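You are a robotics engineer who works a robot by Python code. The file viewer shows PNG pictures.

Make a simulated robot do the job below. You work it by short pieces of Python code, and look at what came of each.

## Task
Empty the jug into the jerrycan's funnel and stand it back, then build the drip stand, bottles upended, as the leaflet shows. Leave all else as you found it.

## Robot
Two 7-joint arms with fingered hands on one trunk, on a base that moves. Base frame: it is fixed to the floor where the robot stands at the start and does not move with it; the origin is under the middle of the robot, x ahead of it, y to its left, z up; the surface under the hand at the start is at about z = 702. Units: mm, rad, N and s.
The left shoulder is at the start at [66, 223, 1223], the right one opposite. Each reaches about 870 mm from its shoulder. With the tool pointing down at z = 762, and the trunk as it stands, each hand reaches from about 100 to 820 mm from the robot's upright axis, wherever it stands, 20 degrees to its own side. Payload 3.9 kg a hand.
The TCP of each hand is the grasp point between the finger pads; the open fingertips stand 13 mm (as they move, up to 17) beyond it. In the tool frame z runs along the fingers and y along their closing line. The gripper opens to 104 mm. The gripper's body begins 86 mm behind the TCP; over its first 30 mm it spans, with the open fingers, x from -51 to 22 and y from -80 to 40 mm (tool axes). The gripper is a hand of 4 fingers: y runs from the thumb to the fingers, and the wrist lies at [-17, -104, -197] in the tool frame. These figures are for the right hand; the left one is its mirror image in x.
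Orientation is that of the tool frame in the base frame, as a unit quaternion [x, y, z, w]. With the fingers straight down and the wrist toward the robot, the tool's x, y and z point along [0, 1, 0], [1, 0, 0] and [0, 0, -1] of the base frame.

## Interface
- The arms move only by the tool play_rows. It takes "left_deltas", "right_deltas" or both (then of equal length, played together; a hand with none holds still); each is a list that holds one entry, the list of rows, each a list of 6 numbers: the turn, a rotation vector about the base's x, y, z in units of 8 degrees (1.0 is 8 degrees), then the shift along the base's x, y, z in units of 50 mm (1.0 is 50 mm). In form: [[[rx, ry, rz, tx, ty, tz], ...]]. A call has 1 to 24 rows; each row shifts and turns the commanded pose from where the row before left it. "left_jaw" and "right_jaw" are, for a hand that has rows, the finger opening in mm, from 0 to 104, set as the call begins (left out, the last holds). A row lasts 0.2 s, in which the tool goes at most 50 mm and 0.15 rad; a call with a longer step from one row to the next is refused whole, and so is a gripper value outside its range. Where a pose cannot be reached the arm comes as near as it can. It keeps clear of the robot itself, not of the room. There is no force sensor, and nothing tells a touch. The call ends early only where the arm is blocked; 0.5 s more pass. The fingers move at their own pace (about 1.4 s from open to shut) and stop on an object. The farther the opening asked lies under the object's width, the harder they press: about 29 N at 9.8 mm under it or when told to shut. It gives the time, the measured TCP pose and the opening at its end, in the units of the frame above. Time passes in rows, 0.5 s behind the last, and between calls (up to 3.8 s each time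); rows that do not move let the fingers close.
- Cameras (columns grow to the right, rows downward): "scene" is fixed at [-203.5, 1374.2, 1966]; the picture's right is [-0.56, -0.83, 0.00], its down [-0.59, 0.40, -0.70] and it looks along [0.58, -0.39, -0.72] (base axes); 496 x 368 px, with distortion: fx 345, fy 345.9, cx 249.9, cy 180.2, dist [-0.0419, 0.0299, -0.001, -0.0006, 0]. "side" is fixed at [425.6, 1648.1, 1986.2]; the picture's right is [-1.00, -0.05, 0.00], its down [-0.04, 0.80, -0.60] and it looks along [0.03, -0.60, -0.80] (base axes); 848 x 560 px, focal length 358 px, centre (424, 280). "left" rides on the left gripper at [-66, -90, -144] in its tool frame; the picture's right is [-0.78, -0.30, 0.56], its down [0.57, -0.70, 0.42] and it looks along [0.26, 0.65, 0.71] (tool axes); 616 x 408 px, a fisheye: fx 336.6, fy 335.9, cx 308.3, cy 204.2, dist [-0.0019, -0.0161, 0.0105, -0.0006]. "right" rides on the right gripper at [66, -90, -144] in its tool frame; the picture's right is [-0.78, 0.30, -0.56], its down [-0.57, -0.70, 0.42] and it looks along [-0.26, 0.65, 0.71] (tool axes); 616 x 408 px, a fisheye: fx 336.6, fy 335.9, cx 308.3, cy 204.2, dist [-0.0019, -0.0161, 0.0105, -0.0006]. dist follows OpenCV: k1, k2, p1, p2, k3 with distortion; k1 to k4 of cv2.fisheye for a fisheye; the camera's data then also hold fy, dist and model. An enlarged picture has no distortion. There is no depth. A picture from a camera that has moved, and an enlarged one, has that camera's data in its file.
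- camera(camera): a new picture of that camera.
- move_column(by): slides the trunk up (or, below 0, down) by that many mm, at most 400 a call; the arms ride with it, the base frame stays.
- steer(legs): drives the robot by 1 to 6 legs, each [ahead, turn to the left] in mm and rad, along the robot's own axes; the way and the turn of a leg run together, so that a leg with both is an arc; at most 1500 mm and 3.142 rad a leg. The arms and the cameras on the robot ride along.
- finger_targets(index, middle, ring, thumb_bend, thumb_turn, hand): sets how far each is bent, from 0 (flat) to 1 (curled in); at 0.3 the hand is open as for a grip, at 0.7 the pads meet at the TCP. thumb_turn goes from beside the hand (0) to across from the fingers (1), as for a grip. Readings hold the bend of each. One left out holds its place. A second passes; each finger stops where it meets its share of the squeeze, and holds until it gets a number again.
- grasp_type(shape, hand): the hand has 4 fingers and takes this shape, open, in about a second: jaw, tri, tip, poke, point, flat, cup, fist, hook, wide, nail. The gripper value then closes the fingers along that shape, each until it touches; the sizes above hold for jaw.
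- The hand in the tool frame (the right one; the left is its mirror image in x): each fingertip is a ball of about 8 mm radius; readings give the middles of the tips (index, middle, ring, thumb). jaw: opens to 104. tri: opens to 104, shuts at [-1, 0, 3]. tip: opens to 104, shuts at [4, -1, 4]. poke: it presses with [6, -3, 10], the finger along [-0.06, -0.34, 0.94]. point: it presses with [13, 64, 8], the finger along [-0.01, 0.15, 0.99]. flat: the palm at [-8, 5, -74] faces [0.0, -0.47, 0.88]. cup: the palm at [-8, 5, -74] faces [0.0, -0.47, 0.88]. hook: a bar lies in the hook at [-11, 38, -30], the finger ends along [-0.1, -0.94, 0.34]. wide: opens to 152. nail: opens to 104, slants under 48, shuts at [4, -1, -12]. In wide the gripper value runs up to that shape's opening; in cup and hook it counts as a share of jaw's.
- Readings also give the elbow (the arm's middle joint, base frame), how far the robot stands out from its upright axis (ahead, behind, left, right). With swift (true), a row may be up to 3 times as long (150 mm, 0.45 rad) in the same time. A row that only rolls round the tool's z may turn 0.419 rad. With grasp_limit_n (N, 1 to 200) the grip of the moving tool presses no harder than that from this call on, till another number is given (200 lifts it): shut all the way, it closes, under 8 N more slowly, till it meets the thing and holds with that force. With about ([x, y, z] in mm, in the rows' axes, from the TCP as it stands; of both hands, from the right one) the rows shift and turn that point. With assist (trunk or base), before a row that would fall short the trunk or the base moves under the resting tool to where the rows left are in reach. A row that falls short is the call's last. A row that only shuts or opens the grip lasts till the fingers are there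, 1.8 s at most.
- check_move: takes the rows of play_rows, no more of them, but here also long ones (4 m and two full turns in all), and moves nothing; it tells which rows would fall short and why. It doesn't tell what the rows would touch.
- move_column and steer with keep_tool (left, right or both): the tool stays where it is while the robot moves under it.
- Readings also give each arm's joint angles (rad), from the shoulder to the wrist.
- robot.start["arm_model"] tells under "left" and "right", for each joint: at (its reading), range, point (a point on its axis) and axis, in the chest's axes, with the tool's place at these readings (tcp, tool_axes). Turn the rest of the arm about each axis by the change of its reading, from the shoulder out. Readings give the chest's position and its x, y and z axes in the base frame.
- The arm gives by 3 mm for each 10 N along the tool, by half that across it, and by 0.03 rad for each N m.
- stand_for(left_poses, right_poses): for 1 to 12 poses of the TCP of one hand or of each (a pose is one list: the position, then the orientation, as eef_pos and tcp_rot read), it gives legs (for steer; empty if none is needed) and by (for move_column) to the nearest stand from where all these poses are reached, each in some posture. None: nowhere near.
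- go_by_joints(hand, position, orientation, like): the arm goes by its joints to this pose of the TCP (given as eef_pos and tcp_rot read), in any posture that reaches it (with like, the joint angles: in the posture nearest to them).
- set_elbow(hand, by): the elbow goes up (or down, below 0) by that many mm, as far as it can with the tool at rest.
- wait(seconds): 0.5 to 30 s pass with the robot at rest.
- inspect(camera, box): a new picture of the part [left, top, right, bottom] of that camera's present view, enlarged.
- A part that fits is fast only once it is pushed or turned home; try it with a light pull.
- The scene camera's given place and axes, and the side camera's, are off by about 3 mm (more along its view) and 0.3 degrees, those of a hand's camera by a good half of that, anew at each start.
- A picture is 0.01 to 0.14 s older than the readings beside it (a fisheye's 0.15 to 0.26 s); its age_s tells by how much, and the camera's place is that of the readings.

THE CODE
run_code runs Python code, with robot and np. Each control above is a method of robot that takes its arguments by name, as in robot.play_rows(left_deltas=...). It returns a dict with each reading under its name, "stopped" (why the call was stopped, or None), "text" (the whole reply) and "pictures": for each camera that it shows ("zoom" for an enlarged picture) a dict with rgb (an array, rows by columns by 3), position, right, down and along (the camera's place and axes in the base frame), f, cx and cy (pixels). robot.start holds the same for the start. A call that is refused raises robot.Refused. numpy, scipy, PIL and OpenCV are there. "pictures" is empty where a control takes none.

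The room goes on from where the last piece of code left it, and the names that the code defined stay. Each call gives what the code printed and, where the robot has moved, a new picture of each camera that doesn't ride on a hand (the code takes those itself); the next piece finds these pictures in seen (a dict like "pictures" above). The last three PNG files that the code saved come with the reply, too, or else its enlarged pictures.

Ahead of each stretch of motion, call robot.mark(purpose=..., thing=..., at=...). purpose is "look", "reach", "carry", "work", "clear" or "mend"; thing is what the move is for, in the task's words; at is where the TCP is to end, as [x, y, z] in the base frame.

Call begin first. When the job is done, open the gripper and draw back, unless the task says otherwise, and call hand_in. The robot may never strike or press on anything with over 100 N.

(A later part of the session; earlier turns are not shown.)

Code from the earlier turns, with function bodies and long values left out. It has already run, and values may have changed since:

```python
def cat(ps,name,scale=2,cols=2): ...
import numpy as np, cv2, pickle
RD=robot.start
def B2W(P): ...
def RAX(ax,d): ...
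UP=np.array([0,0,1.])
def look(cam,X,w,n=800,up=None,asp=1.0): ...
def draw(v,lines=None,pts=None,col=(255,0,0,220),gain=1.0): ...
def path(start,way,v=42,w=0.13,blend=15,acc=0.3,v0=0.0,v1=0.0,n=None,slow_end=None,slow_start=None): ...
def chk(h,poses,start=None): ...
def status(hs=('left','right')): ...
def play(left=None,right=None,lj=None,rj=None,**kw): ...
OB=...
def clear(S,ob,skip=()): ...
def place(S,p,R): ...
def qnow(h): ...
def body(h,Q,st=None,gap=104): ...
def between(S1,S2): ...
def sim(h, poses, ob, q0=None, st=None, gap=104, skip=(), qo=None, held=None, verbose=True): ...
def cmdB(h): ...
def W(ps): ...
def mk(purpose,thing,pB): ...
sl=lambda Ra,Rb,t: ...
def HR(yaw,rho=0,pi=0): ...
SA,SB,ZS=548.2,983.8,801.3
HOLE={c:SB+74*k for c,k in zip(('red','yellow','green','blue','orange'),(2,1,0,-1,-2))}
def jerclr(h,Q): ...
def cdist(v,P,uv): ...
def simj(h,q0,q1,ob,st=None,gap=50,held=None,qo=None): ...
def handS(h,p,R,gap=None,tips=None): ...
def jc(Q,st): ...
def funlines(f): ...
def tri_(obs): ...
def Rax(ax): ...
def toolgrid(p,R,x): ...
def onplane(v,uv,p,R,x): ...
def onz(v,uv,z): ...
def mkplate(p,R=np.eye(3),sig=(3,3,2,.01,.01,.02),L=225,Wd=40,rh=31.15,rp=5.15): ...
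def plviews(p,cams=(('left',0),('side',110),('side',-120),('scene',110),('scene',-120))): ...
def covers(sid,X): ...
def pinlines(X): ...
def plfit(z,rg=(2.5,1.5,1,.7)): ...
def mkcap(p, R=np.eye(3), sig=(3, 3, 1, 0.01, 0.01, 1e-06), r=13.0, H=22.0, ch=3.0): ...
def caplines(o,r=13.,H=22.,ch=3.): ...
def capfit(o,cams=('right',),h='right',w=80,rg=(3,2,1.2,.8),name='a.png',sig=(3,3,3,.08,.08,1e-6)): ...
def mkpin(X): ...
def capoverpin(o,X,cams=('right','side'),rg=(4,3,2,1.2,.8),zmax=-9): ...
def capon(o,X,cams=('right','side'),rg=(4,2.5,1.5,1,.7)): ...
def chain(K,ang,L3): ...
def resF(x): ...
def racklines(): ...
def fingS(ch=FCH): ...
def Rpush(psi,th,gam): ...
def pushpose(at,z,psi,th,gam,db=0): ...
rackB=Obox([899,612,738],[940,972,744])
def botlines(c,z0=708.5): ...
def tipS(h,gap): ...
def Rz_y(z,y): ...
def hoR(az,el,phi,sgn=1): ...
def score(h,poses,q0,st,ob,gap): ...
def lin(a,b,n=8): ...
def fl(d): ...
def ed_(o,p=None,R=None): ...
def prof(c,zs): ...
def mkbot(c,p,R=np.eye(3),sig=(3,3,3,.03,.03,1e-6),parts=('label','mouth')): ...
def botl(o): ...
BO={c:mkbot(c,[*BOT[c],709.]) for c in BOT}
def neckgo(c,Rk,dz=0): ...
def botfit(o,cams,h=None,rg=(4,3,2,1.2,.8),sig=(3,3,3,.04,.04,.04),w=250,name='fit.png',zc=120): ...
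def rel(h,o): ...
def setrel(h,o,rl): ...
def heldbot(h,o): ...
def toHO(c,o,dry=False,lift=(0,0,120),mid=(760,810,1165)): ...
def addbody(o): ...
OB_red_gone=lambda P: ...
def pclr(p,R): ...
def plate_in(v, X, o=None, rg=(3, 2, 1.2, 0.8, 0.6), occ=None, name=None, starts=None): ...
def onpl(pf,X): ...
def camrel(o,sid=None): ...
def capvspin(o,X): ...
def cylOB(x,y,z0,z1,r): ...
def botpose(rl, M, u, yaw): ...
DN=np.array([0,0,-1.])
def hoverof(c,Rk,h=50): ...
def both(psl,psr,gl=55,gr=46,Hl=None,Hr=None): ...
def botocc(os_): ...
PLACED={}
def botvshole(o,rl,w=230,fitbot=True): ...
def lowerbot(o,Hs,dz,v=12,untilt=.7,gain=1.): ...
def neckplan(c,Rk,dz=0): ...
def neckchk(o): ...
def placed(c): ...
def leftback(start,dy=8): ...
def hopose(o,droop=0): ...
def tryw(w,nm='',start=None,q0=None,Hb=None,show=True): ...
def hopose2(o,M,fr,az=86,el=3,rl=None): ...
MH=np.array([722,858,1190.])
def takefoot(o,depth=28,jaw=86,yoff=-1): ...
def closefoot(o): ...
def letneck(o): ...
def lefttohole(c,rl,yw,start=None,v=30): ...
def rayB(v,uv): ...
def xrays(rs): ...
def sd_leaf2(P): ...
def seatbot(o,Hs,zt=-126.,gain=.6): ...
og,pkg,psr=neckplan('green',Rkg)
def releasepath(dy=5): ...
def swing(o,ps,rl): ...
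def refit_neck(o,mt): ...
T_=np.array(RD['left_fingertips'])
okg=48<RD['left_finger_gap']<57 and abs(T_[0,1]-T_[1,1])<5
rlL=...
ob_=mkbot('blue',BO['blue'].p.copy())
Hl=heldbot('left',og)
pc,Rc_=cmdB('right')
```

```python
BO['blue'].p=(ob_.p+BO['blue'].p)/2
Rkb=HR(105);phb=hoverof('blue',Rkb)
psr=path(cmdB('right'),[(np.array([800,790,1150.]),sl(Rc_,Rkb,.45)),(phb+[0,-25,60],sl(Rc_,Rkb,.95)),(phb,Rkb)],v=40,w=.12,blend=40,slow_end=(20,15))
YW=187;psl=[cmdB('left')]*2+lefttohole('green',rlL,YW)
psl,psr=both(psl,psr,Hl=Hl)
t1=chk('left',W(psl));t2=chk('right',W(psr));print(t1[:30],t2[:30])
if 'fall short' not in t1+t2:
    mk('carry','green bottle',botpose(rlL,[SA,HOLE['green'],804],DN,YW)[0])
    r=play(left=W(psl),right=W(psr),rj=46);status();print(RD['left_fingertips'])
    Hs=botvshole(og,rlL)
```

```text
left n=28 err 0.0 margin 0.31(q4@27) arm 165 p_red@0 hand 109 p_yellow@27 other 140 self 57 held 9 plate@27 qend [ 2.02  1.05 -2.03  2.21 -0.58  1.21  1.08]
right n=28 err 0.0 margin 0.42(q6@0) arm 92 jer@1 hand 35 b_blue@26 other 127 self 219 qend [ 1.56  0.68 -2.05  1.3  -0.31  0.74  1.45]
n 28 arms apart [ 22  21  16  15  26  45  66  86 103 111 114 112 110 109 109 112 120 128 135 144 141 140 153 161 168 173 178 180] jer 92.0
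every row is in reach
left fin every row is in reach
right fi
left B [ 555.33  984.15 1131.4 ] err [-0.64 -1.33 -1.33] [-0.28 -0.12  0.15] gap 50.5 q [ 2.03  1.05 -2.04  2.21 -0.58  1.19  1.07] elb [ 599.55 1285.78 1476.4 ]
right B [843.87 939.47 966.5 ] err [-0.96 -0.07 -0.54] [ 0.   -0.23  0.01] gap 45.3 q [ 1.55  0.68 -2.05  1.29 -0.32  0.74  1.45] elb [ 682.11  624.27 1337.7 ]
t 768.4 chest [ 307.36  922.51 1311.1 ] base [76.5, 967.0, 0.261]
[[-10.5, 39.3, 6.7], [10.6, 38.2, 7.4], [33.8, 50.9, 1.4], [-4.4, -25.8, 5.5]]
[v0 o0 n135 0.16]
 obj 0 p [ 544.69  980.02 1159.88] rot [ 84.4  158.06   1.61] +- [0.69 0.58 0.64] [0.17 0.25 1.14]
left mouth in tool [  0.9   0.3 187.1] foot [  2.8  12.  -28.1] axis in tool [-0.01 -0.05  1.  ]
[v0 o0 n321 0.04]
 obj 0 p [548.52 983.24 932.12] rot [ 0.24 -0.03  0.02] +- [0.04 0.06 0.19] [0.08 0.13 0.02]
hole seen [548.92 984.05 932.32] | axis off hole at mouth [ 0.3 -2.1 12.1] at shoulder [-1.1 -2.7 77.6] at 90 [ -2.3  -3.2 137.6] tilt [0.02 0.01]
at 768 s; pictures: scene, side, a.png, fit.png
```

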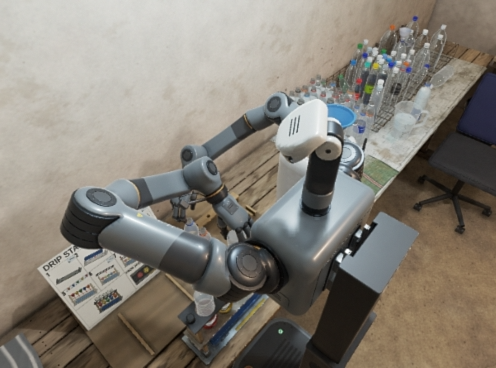

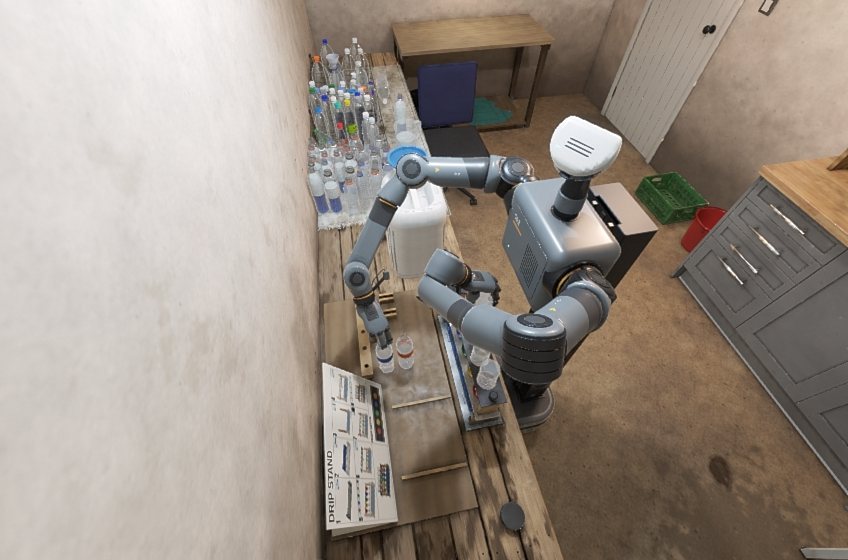

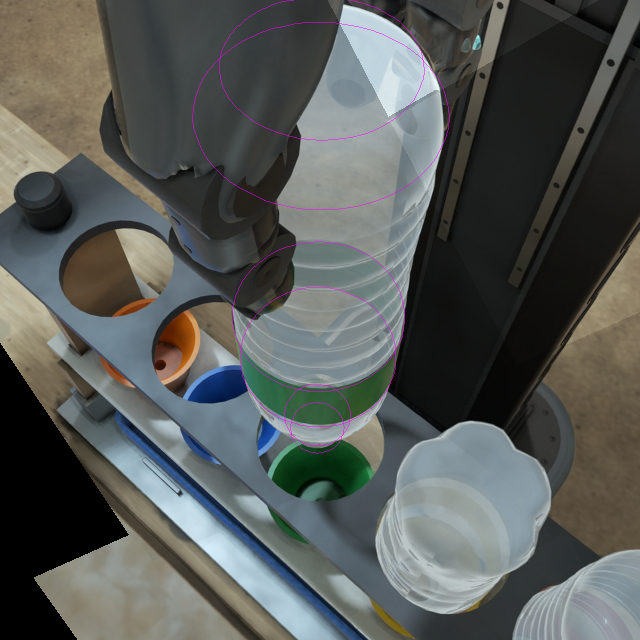

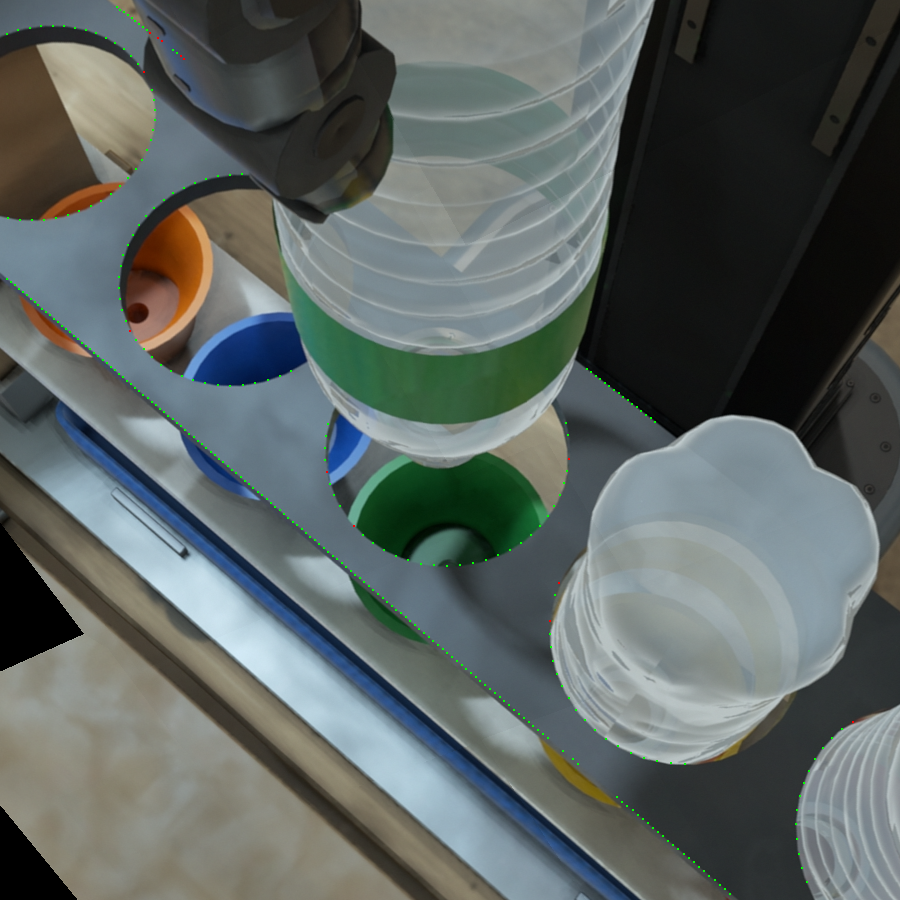

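```python
rlL=rel('left',og)
r=lowerbot(og,Hs,60,gain=.6,untilt=.6)
status(('left',));Hs=botvshole(og,rlL)
```

```text
left B [ 557.92  989.17 1072.3 ] err [-0.23  1.44 -0.31] [-0.08 -0.02  0.09] gap 50.5 q [ 1.91  0.96 -2.1   2.15 -0.66  1.1   1.03] elb [ 627.59 1272.95 1447.1 ]
t 770.5 chest [ 307.48  922.58 1311.1 ] base [76.5, 967.0, 0.261]
[v0 o0 n129 0.16]
 obj 0 p [ 546.07  983.88 1100.95] rot [ 84.81 158.61   1.02] +- [0.7  0.58 0.65] [0.17 0.25 1.15]
left mouth in tool [  1.6   1.9 187.1] foot [  3.9  13.7 -28. ] axis in tool [-0.01 -0.06  1.  ]
[v0 o0 n304 0.03]
 obj 0 p [548.23 983.18 931.95] rot [ 0.06 -0.05 -0.01] +- [0.05 0.06 0.17] [0.07 0.12 0.02]
hole seen [548.62 984.   932.1 ] | axis off hole at mouth [ -1.    1.8 -46.6] at shoulder [-1.4  1.2 18.9] at 90 [-1.9  0.7 78.9] tilt [0.01 0.01]
at 771 s; pictures: scene, side, a.png, fit.png
```

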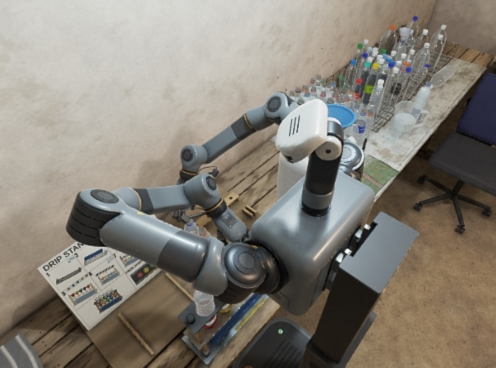

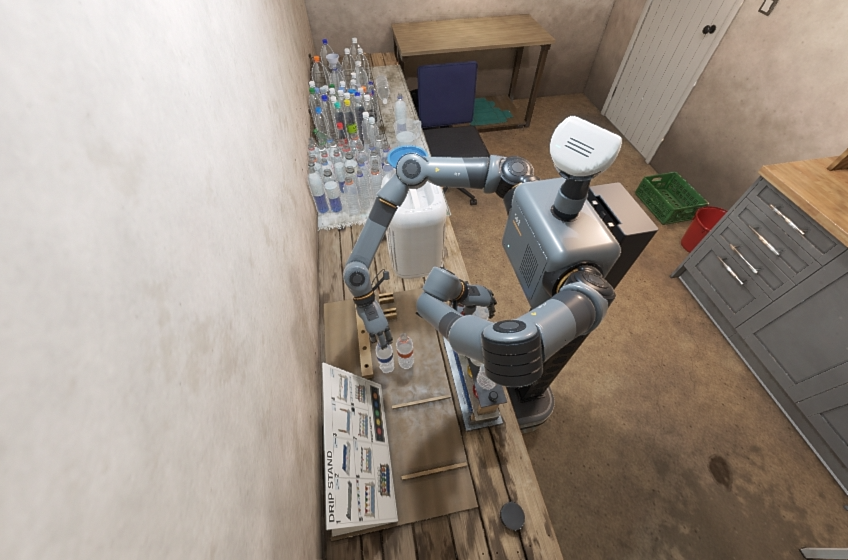

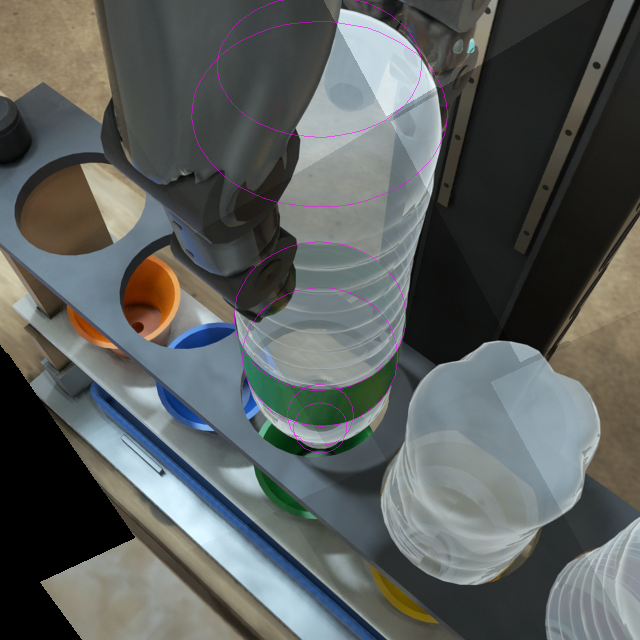

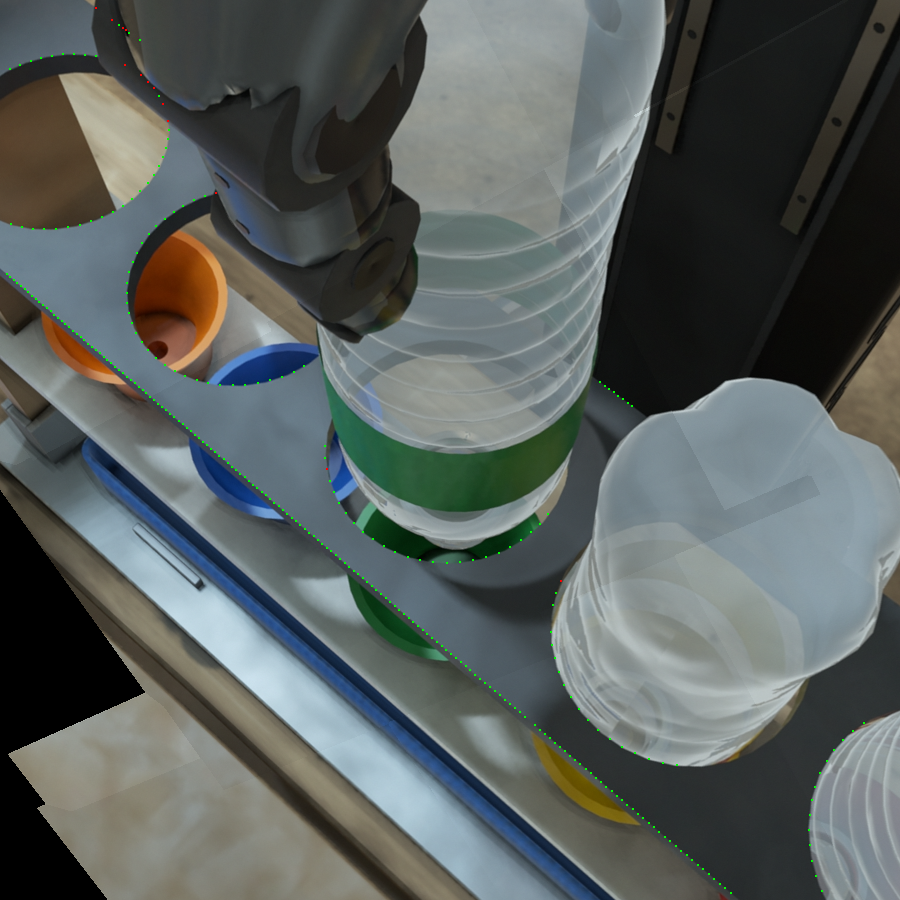

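```python
r=seatbot(og,Hs,gain=.7)
status(('left',));print(RD['left_fingertips']);Hs=botvshole(og,rlL,fitbot=False)
vs1=look('scene',B2W([SA,1020,830]),260,700,up=UP);vs2=look('left',B2W([SA,984,900]),260,700,up=UP)
cat([draw(vs1,botl(og),col=(255,0,255,120)),draw(vs2,botl(og),col=(255,0,255,120))],'b.png',1,2)
placed('green')
ob_,pkb,psr=neckplan('blue',Rkb);print(pkb)
Q=sim('right',psr,OB,gap=46,skip=('b_blue',))
pl_=releasepath();Q=sim('left',pl_,OB,gap=96,skip=('p_green',))
```

```text
down 79.36463833331413
left B [558.6  987.36 992.9 ] err [-0.92  0.04 -0.3 ] [ 0.21 -0.11  0.08] gap 50.5 q [ 1.77  0.82 -2.17  2.05 -0.73  0.96  0.98] elb [ 652.82 1249.27 1401.9 ]
t 773.4 chest [ 306.87  923.04 1310.2 ] base [76.5, 967.0, 0.261]
[[-10.5, 39.3, 6.7], [10.6, 38.2, 7.4], [33.8, 50.9, 1.4], [-4.4, -25.8, 5.5]]
[v0 o0 n326 0.03]
 obj 0 p [546.91 983.92 931.38] rot [ 0.09  0.03 -0.03] +- [0.05 0.06 0.12] [0.04 0.09 0.02]
hole seen [547.3  984.73 931.52] | axis off hole at mouth [   2.3    0.4 -125.5] at shoulder [  1.9  -0.2 -60. ] at 90 [ 1.6 -0.7  0. ] tilt [0.01 0.01]
[v0 o0 n121 0.11]
 obj 0 p [847.47 935.42 709.84] rot [-0.  0. -0.] +- [0.08 0.14 0.43] [0. 0. 0.]
offset [ 1.7  -3.34  1.79]
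[846.56 936.86 917.18]
right n=9 err 0.0 margin 0.52(q3@6) arm 164 wall@6 hand 38 b_orange@8 other 138 self 249 qend [ 1.45  0.61 -2.05  1.19 -0.31  0.73  1.37]
left n=8 err 0.0 margin 0.40(q3@0) arm 146 p_green@1 hand 40 p_yellow@7 other 136 self 102 qend [ 1.77  0.82 -2.17  2.06 -0.73  0.96  0.98]
at 773 s; pictures: scene, side, b.png, fit.png
```

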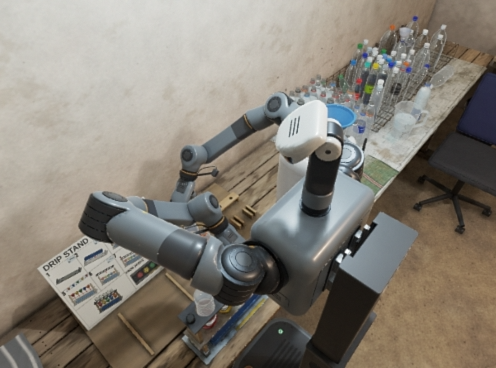

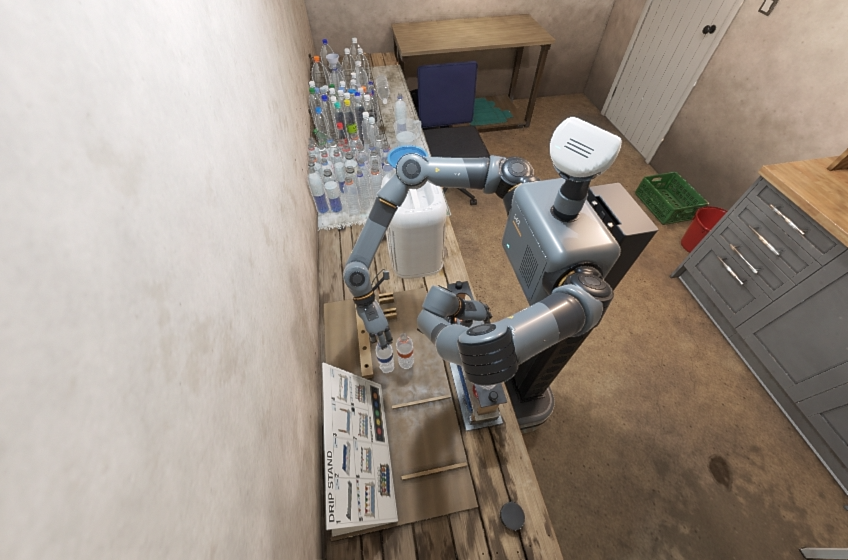

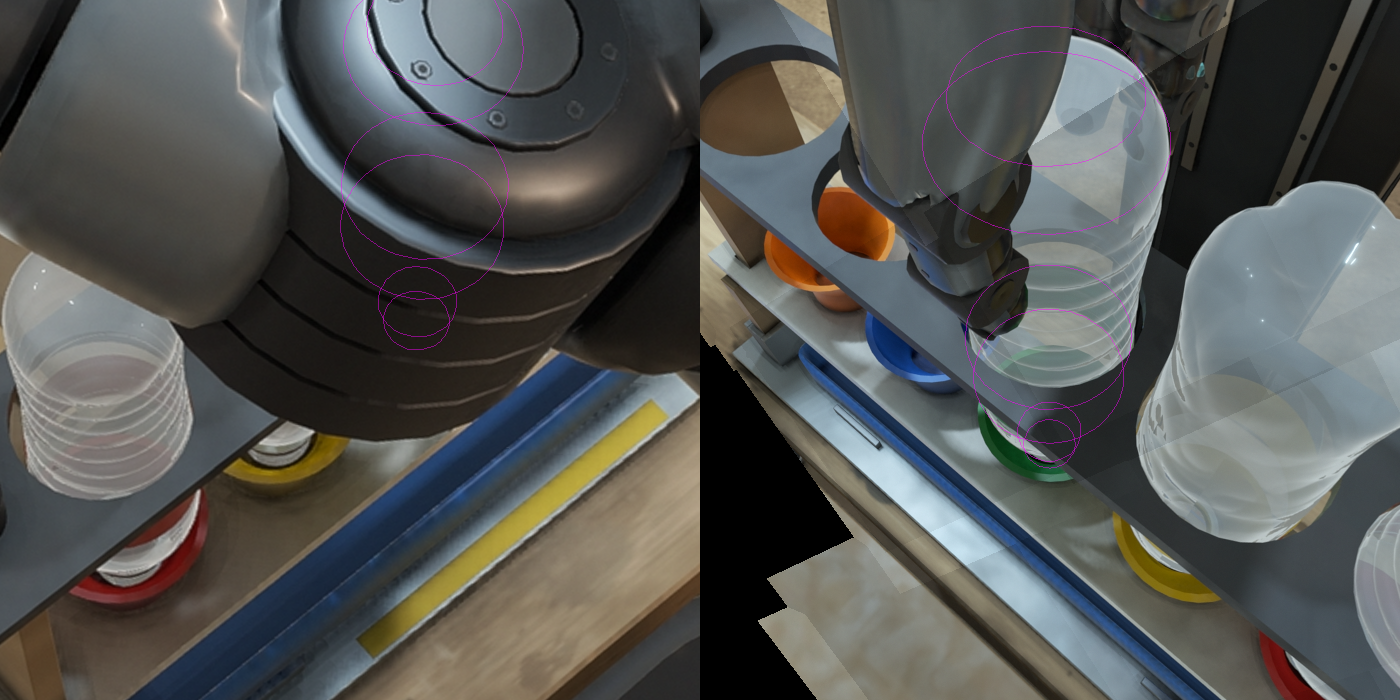

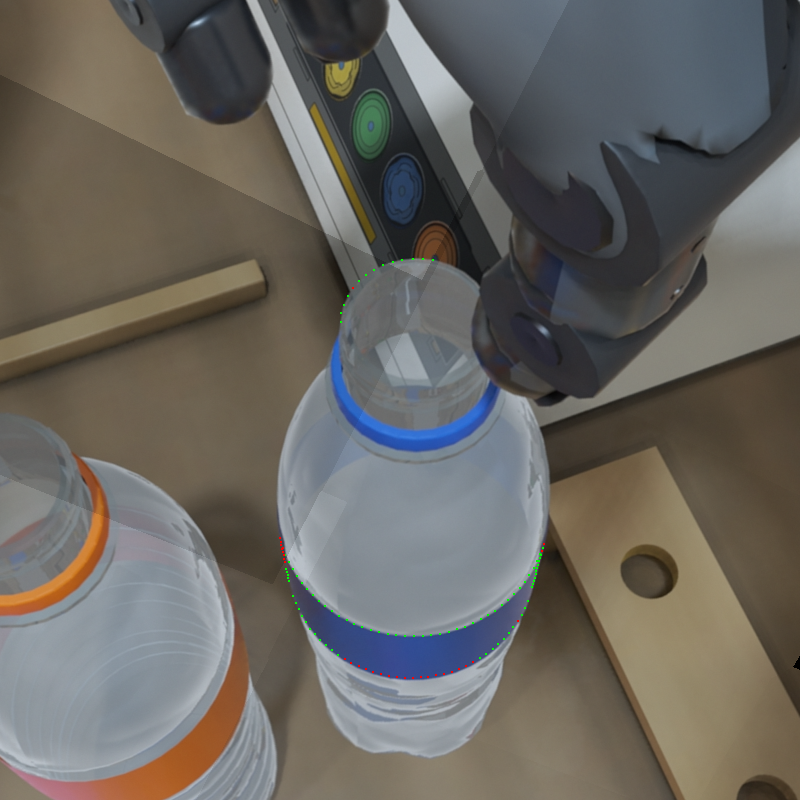

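```python
mk('reach','blue bottle',pkb)
r=play(left=W(pl_),right=W(psr),lj=96)
status();print(RD['left_fingertips'])
neckchk(ob_)
v=look('left',B2W([SA,HOLE['green'],940]),260,700,up=UP)
cat([draw(v,botl(PLACED['green']),col=(255,0,255,120))],'b.png',1,1)
```

```text
left B [554.63 985.87 995.8 ] err [ 0.07 -0.84 -0.4 ] [ 0.13 -0.19  0.09] gap 97.1 q [ 1.78  0.82 -2.17  2.06 -0.73  0.96  0.98] elb [ 649.31 1248.39 1402.3 ]
right B [844.97 937.65 917.2 ] err [-1.6   0.8   0.02] [ 0.   -0.23  0.01] gap 45.3 q [ 1.45  0.62 -2.04  1.19 -0.31  0.73  1.38] elb [ 682.34  635.14 1299.  ]
t 775.7 chest [ 306.78  923.07 1310.1 ] base [76.5, 967.0, 0.261]
[[-11.7, 57.1, 3.3], [11.5, 56.2, 3.0], [35.1, 59.7, 1.4], [-0.7, -58.1, 1.6]]
[v0 o0 n118 0.11]
 obj 0 p [847.04 936.22 708.88] rot [-0.  0. -0.] +- [0.08 0.15 0.38] [0. 0. 0.]
mouth in tool [-1.66 -1.93 -7.18] [[9.4, 30.7, 3.5], [-11.0, 30.9, 3.3], [-30.0, -6.7, -54.3], [-0.3, -31.4, 3.2]]
at 776 s; pictures: scene, side, a.png, b.png
```

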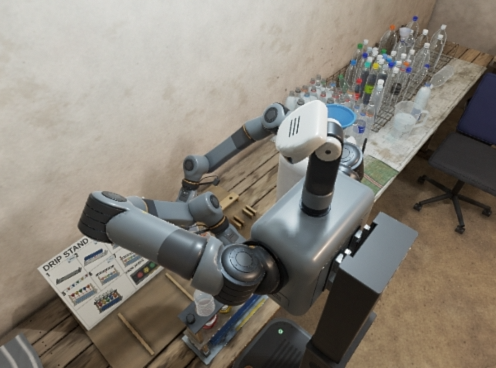

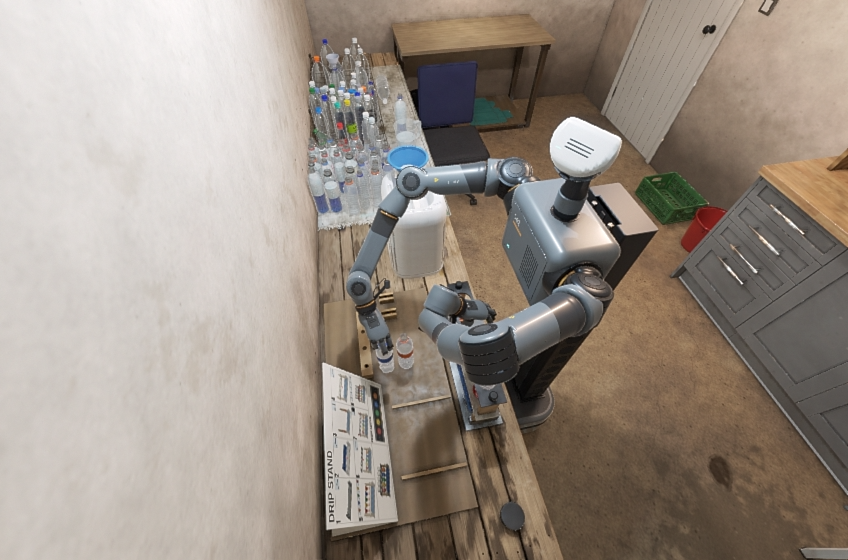

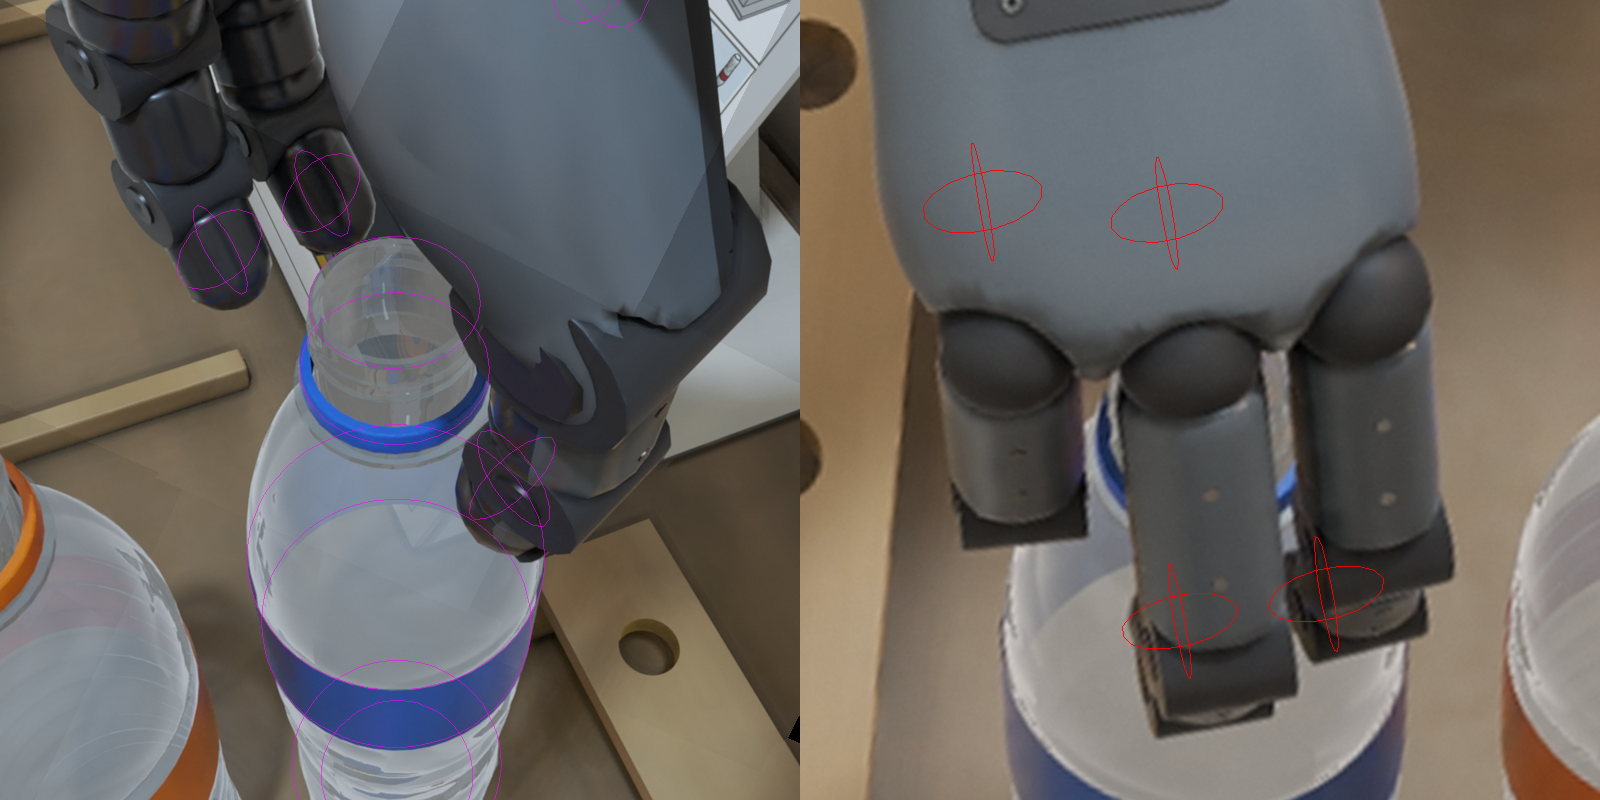

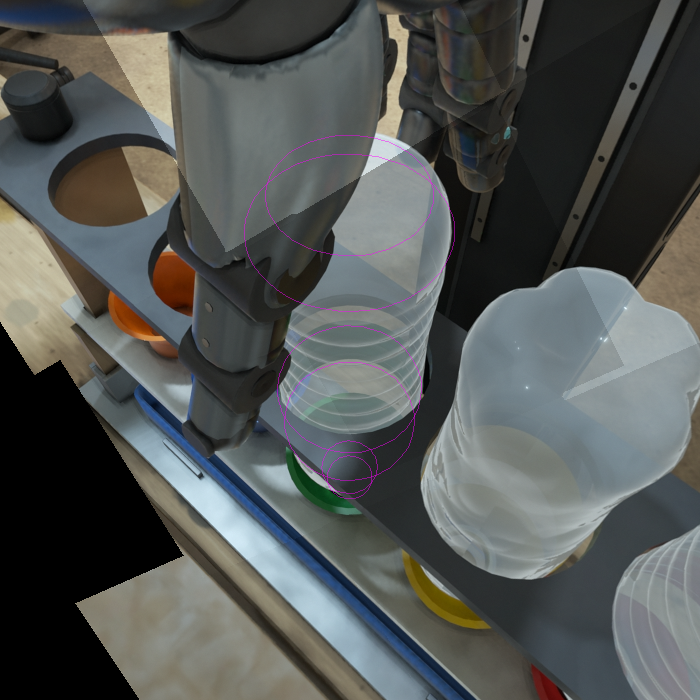

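```python
PWAIT=np.array([744,1150,1190.])
pc,Rc_=cmdB('right');p2=pc+Rc_@[-.6,-.5,0]
psl=leftback(cmdB('left'),dy=0)
Q=sim('left',psl,OB,gap=96,skip=('p_green',));S=body('left',Q,gap=96)[0];print((OB['p_green'](S[...,:3])-S[...,3]).min(1).round())
t=chk('left',W(psl));print(t[:30])
if 'fall short' not in t and between(S,body('right',qnow('right'),gap=46)[0][0]).min()>40:
    mk('clear','green bottle',PWAIT)
    r=play(left=W(psl),right=W([(p2,Rc_)]),rj=0)
    status();print(RD['right_fingertips'])
    botfit(ob_,('right','side','scene'),'right',rg=(6,4,3,2,1.2,.8),sig=(4,4,1,.03,.03,1e-6),zc=150,w=220);print(ob_.R[:,2])
    vs=[look(c,B2W([SA,1040,900]),340,700,up=UP) for c in('side',)]
    cat([draw(v,botl(PLACED['green']),col=(255,0,255,100)) for v in vs],'b.png',1,1)
```

```text
left n=23 err 0.0 margin 0.27(q6@18) arm 151 p_green@0 hand 43 p_yellow@0 other 160 self 59 qend [ 1.3   1.48 -2.15  1.82  0.79  1.71  0.79]
[ 12.  12.  12.  19.  38.  56.  70.  84. 101. 121. 140. 156. 172. 187. 195. 202. 208. 215. 221. 228. 233. 237. 238.]
every row is in reach
left fin
left B [ 744.62 1150.11 1188.2 ] err [ 0.62  0.11 -1.8 ] [ 0.12 -0.02  0.03] gap 96.3 q [ 1.23  1.48 -2.07  1.81  0.77  1.7   0.81] elb [ 507.15 1409.92 1344.5 ]
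right B [844.99 937.34 917.1 ] err [-2.28  0.81 -0.08] [ 0.   -0.23  0.01] gap 17.2 q [ 1.44  0.61 -2.04  1.19 -0.31  0.73  1.38] elb [ 683.    634.05 1300.3 ]
t 780.5 chest [ 306.46  921.81 1311.  ] base [76.5, 966.9, 0.261]
[[7.7, 13.9, 3.7], [-11.5, 13.8, 2.9], [-30.9, -5.3, -63.8], [1.8, -19.0, 1.7]]
[v0 o0 n115 0.17] [v1 o0 n103 0.13] [v2 o0 n110 0.20]
 obj 0 p [851.81 934.18 708.46] rot [-0.43 -1.46  0.  ] +- [0.39 0.49 0.42] [0.17 0.13 0.  ]
right mouth in tool [-0.9 -1.9 -6.8] foot [ -5.   -4.6 208.7] axis in tool [ 0.02  0.01 -1.  ]
[-0.03  0.01  1.  ]
at 781 s; pictures: scene, side, fit.png, b.png
```

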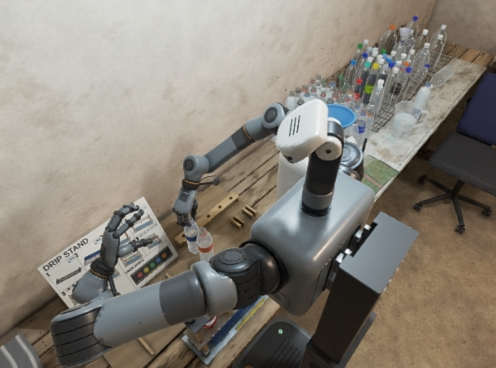

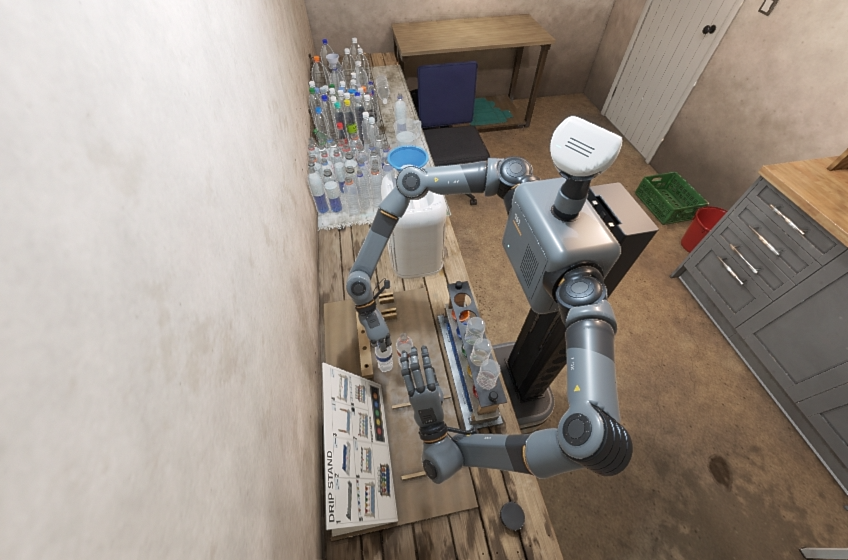

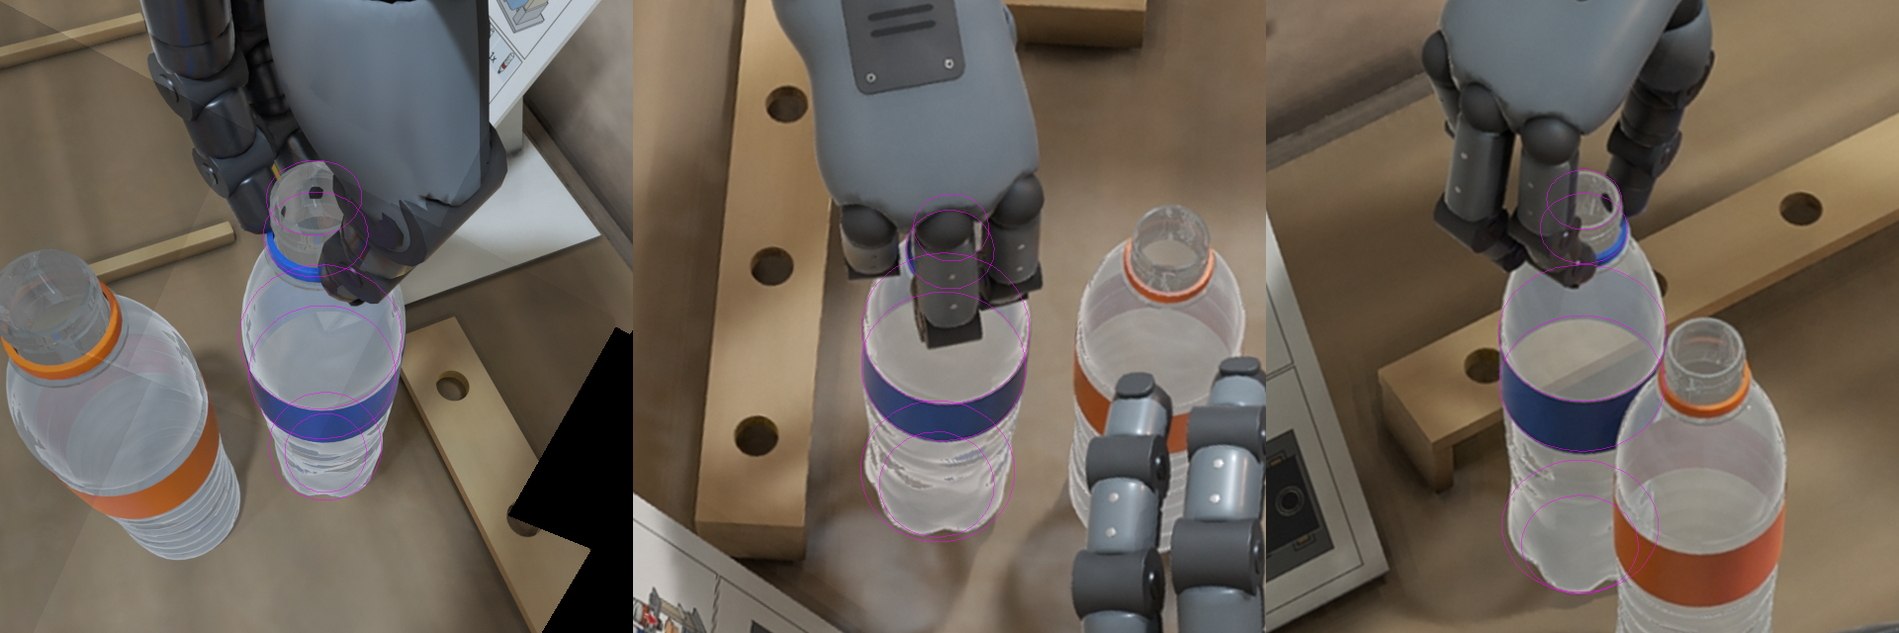

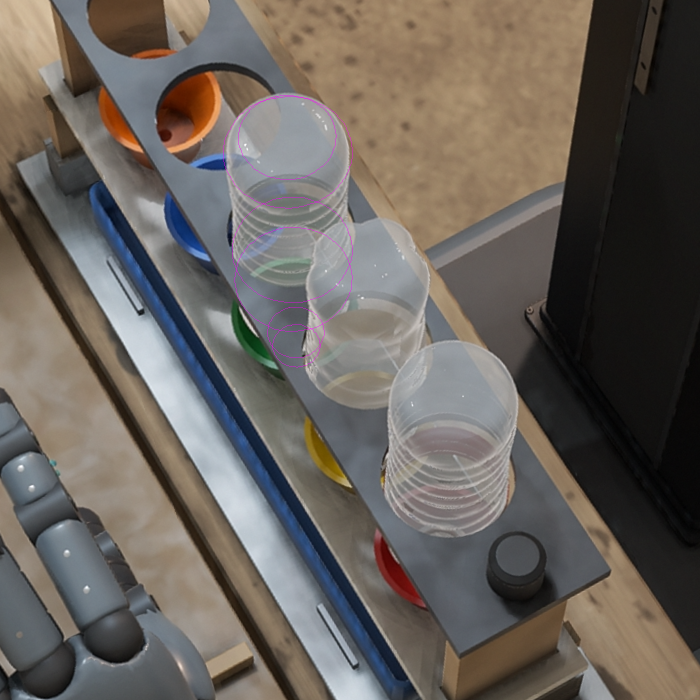

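```python
OB.pop('b_blue',None);rl=rel('right',ob_);pc,Rc_=cmdB('right');Hb=heldbot('right',ob_)
ph,Rh=hopose2(ob_,MH,180)
w=[(pc+[2,-3,25],Rc_),(pc+[14,-50,140],sl(Rc_,Rh,.04)),(np.array([815,820,1190.]),sl(Rc_,Rh,.42)),(ph,Rh)]
ps=path(cmdB('right'),w,v=32,w=.11,blend=30,slow_start=(25,10));Q=sim('right',ps,OB,gap=20,held=Hb)
Hs_=np.array([place(Hb,*x) for x in ps]);print((OB['b_orange'](Hs_[...,:3])-Hs_[...,3]).min(1).round(),(rackB(Hs_[...,:3])-Hs_[...,3]).min(1).round()[:8])
Sl=body('left',qnow('left'),gap=96)[0][0];print(between(Hs_,Sl).min(),jerclr('right',Q).min(),len(ps))
```

```text
right n=26 err 0.0 margin 0.52(q3@0) arm 109 jer@25 hand 38 b_orange@0 other 225 self 226 held -3 table@0 qend [ 1.07  1.35 -1.51  1.84 -0.01  1.43 -0.54]
[ 15.  17.  18.  21.  26.  33.  40.  49.  57.  65.  70.  81.  97. 112. 124. 134. 145. 157. 171. 186. 202. 216. 227. 234. 238. 239.] [ 14.  13.  13.  17.  30.  53.  79. 107.]
68.61451959353685 109.34750809023458 26
at 781 s; pictures: none, as the robot has not moved
```

```python
t=chk('right',W(ps));print(t[:40]);mk('carry','blue bottle',ph)
if 'fall short' not in t:
    swing(ob_,ps,rl)
```

```text
every row is in reach
right fingertips a
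left B [ 743.8  1150.93 1188.6 ] err [-0.2   0.93 -1.4 ] [ 0.17 -0.2   0.01] gap 96.3 q [ 1.23  1.49 -2.07  1.81  0.77  1.7   0.81] elb [ 507.15 1412.4  1344.7 ]
right B [ 719.26  858.84 1188.8 ] err [-0.86 -0.09 -0.2 ] [-0.04 -0.09  0.05] gap 15.7 q [ 1.09  1.36 -1.54  1.85 -0.    1.43 -0.55] elb [ 554.38  457.65 1318.6 ]
t 786.7 chest [ 306.7   922.36 1309.4 ] base [76.5, 966.9, 0.261]
[[7.7, 13.9, 3.7], [-10.9, 15.5, 3.5], [-30.9, -5.3, -63.8], [0.6, -18.8, 3.5]] [109.44]
[v0 o0 n124 0.39] [v1 o0 n109 0.12] [v2 o0 n108 0.19] [v3 o0 n110 0.06]
 obj 0 p [ 732.29 1068.09 1179.72] rot [ 71.8  -55.02  52.67] +- [0.26 0.27 0.43] [0.15 0.7  0.1 ]
right mouth in tool [-4.9  3.  -5.2] foot [ 16.   -1.2 209.2] axis in tool [-0.1   0.02 -0.99]
[ 732.29 1068.09 1179.72] [-0.08 -1.    0.06]
at 787 s; pictures: scene, side, fit.png
```

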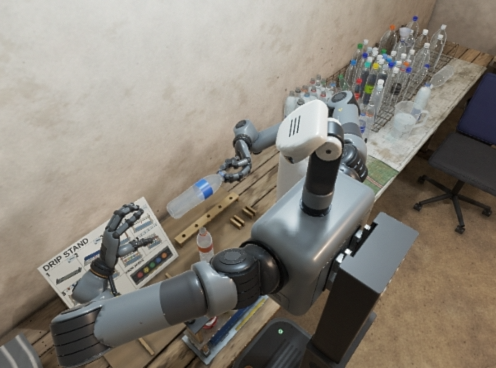

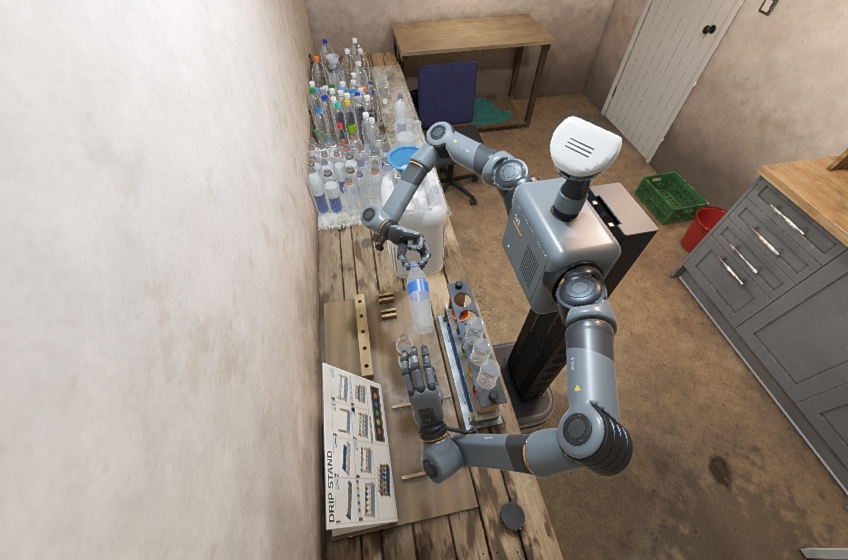

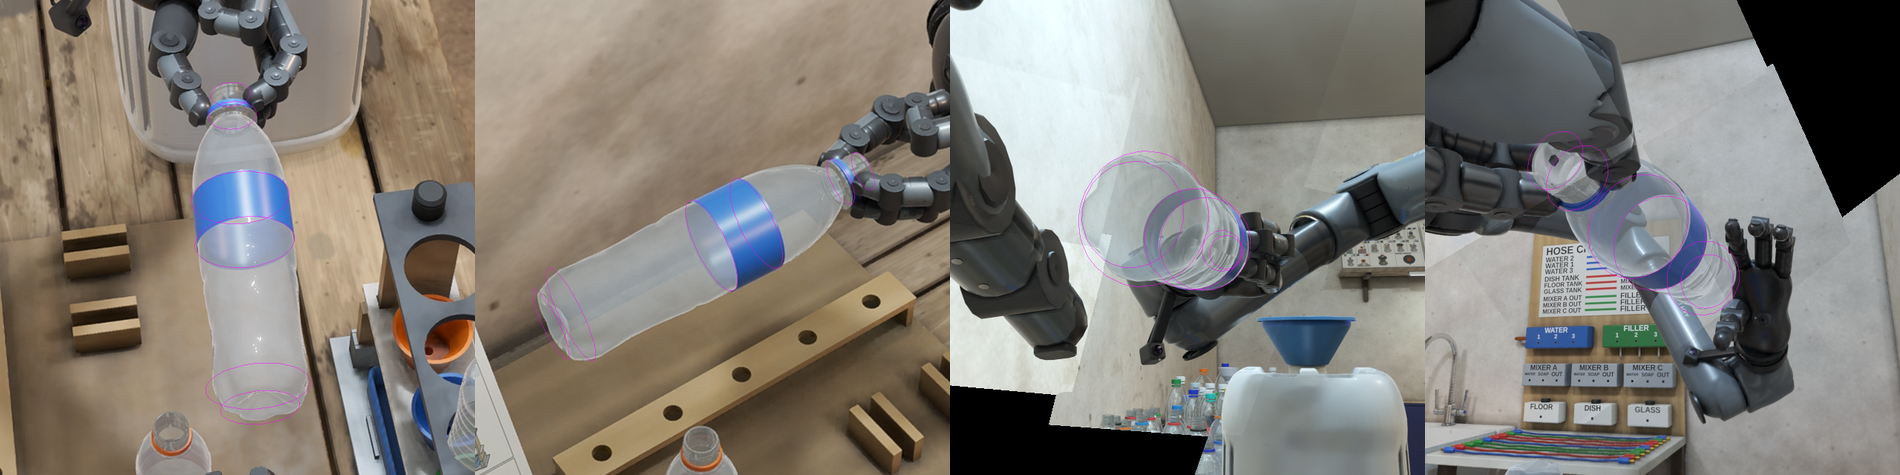

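```python
p_old=ob_.p.copy()
refit_neck(ob_,(-1.2,0.5,-6.2))
if np.linalg.norm(ob_.p-p_old)<5: takefoot(ob_)
```

```text
[v0 o0 n119 0.46] [v1 o0 n105 0.31] [v2 o0 n108 0.14] [v3 o0 n111 0.05]
 obj 0 p [ 732.15 1068.35 1179.92] rot [ 71.92 -54.93  52.79] +- [0.26 0.26 0.44] [0.16 1.14 0.11]
right mouth in tool [-5.   2.5 -5. ] foot [ 15.8  -1.1 209.5] axis in tool [-0.1   0.02 -0.99]
[ 732.15 1068.35 1179.92] [-0.07 -1.    0.06]
[v0 o0 n111 0.33] [v1 o0 n103 0.18] [v2 o0 n125 0.20] [v3 o0 n109 0.08]
 obj 0 p [ 731.86 1069.4  1180.6 ] rot [ 72.15 -55.01  52.7 ] +- [0.23 0.24 0.38] [0.15 1.14 0.11]
left mouth in tool [ -2.5  -0.9 185.9] foot [ -1.8  -1.3 -29.6] axis in tool [-0.  0.  1.]
[[-11.4, 50.1, 4.4], [11.0, 50.5, 3.5], [34.3, 50.9, 1.2], [0.7, -50.8, 2.7]]
at 789 s; pictures: scene, side, fit.png
```

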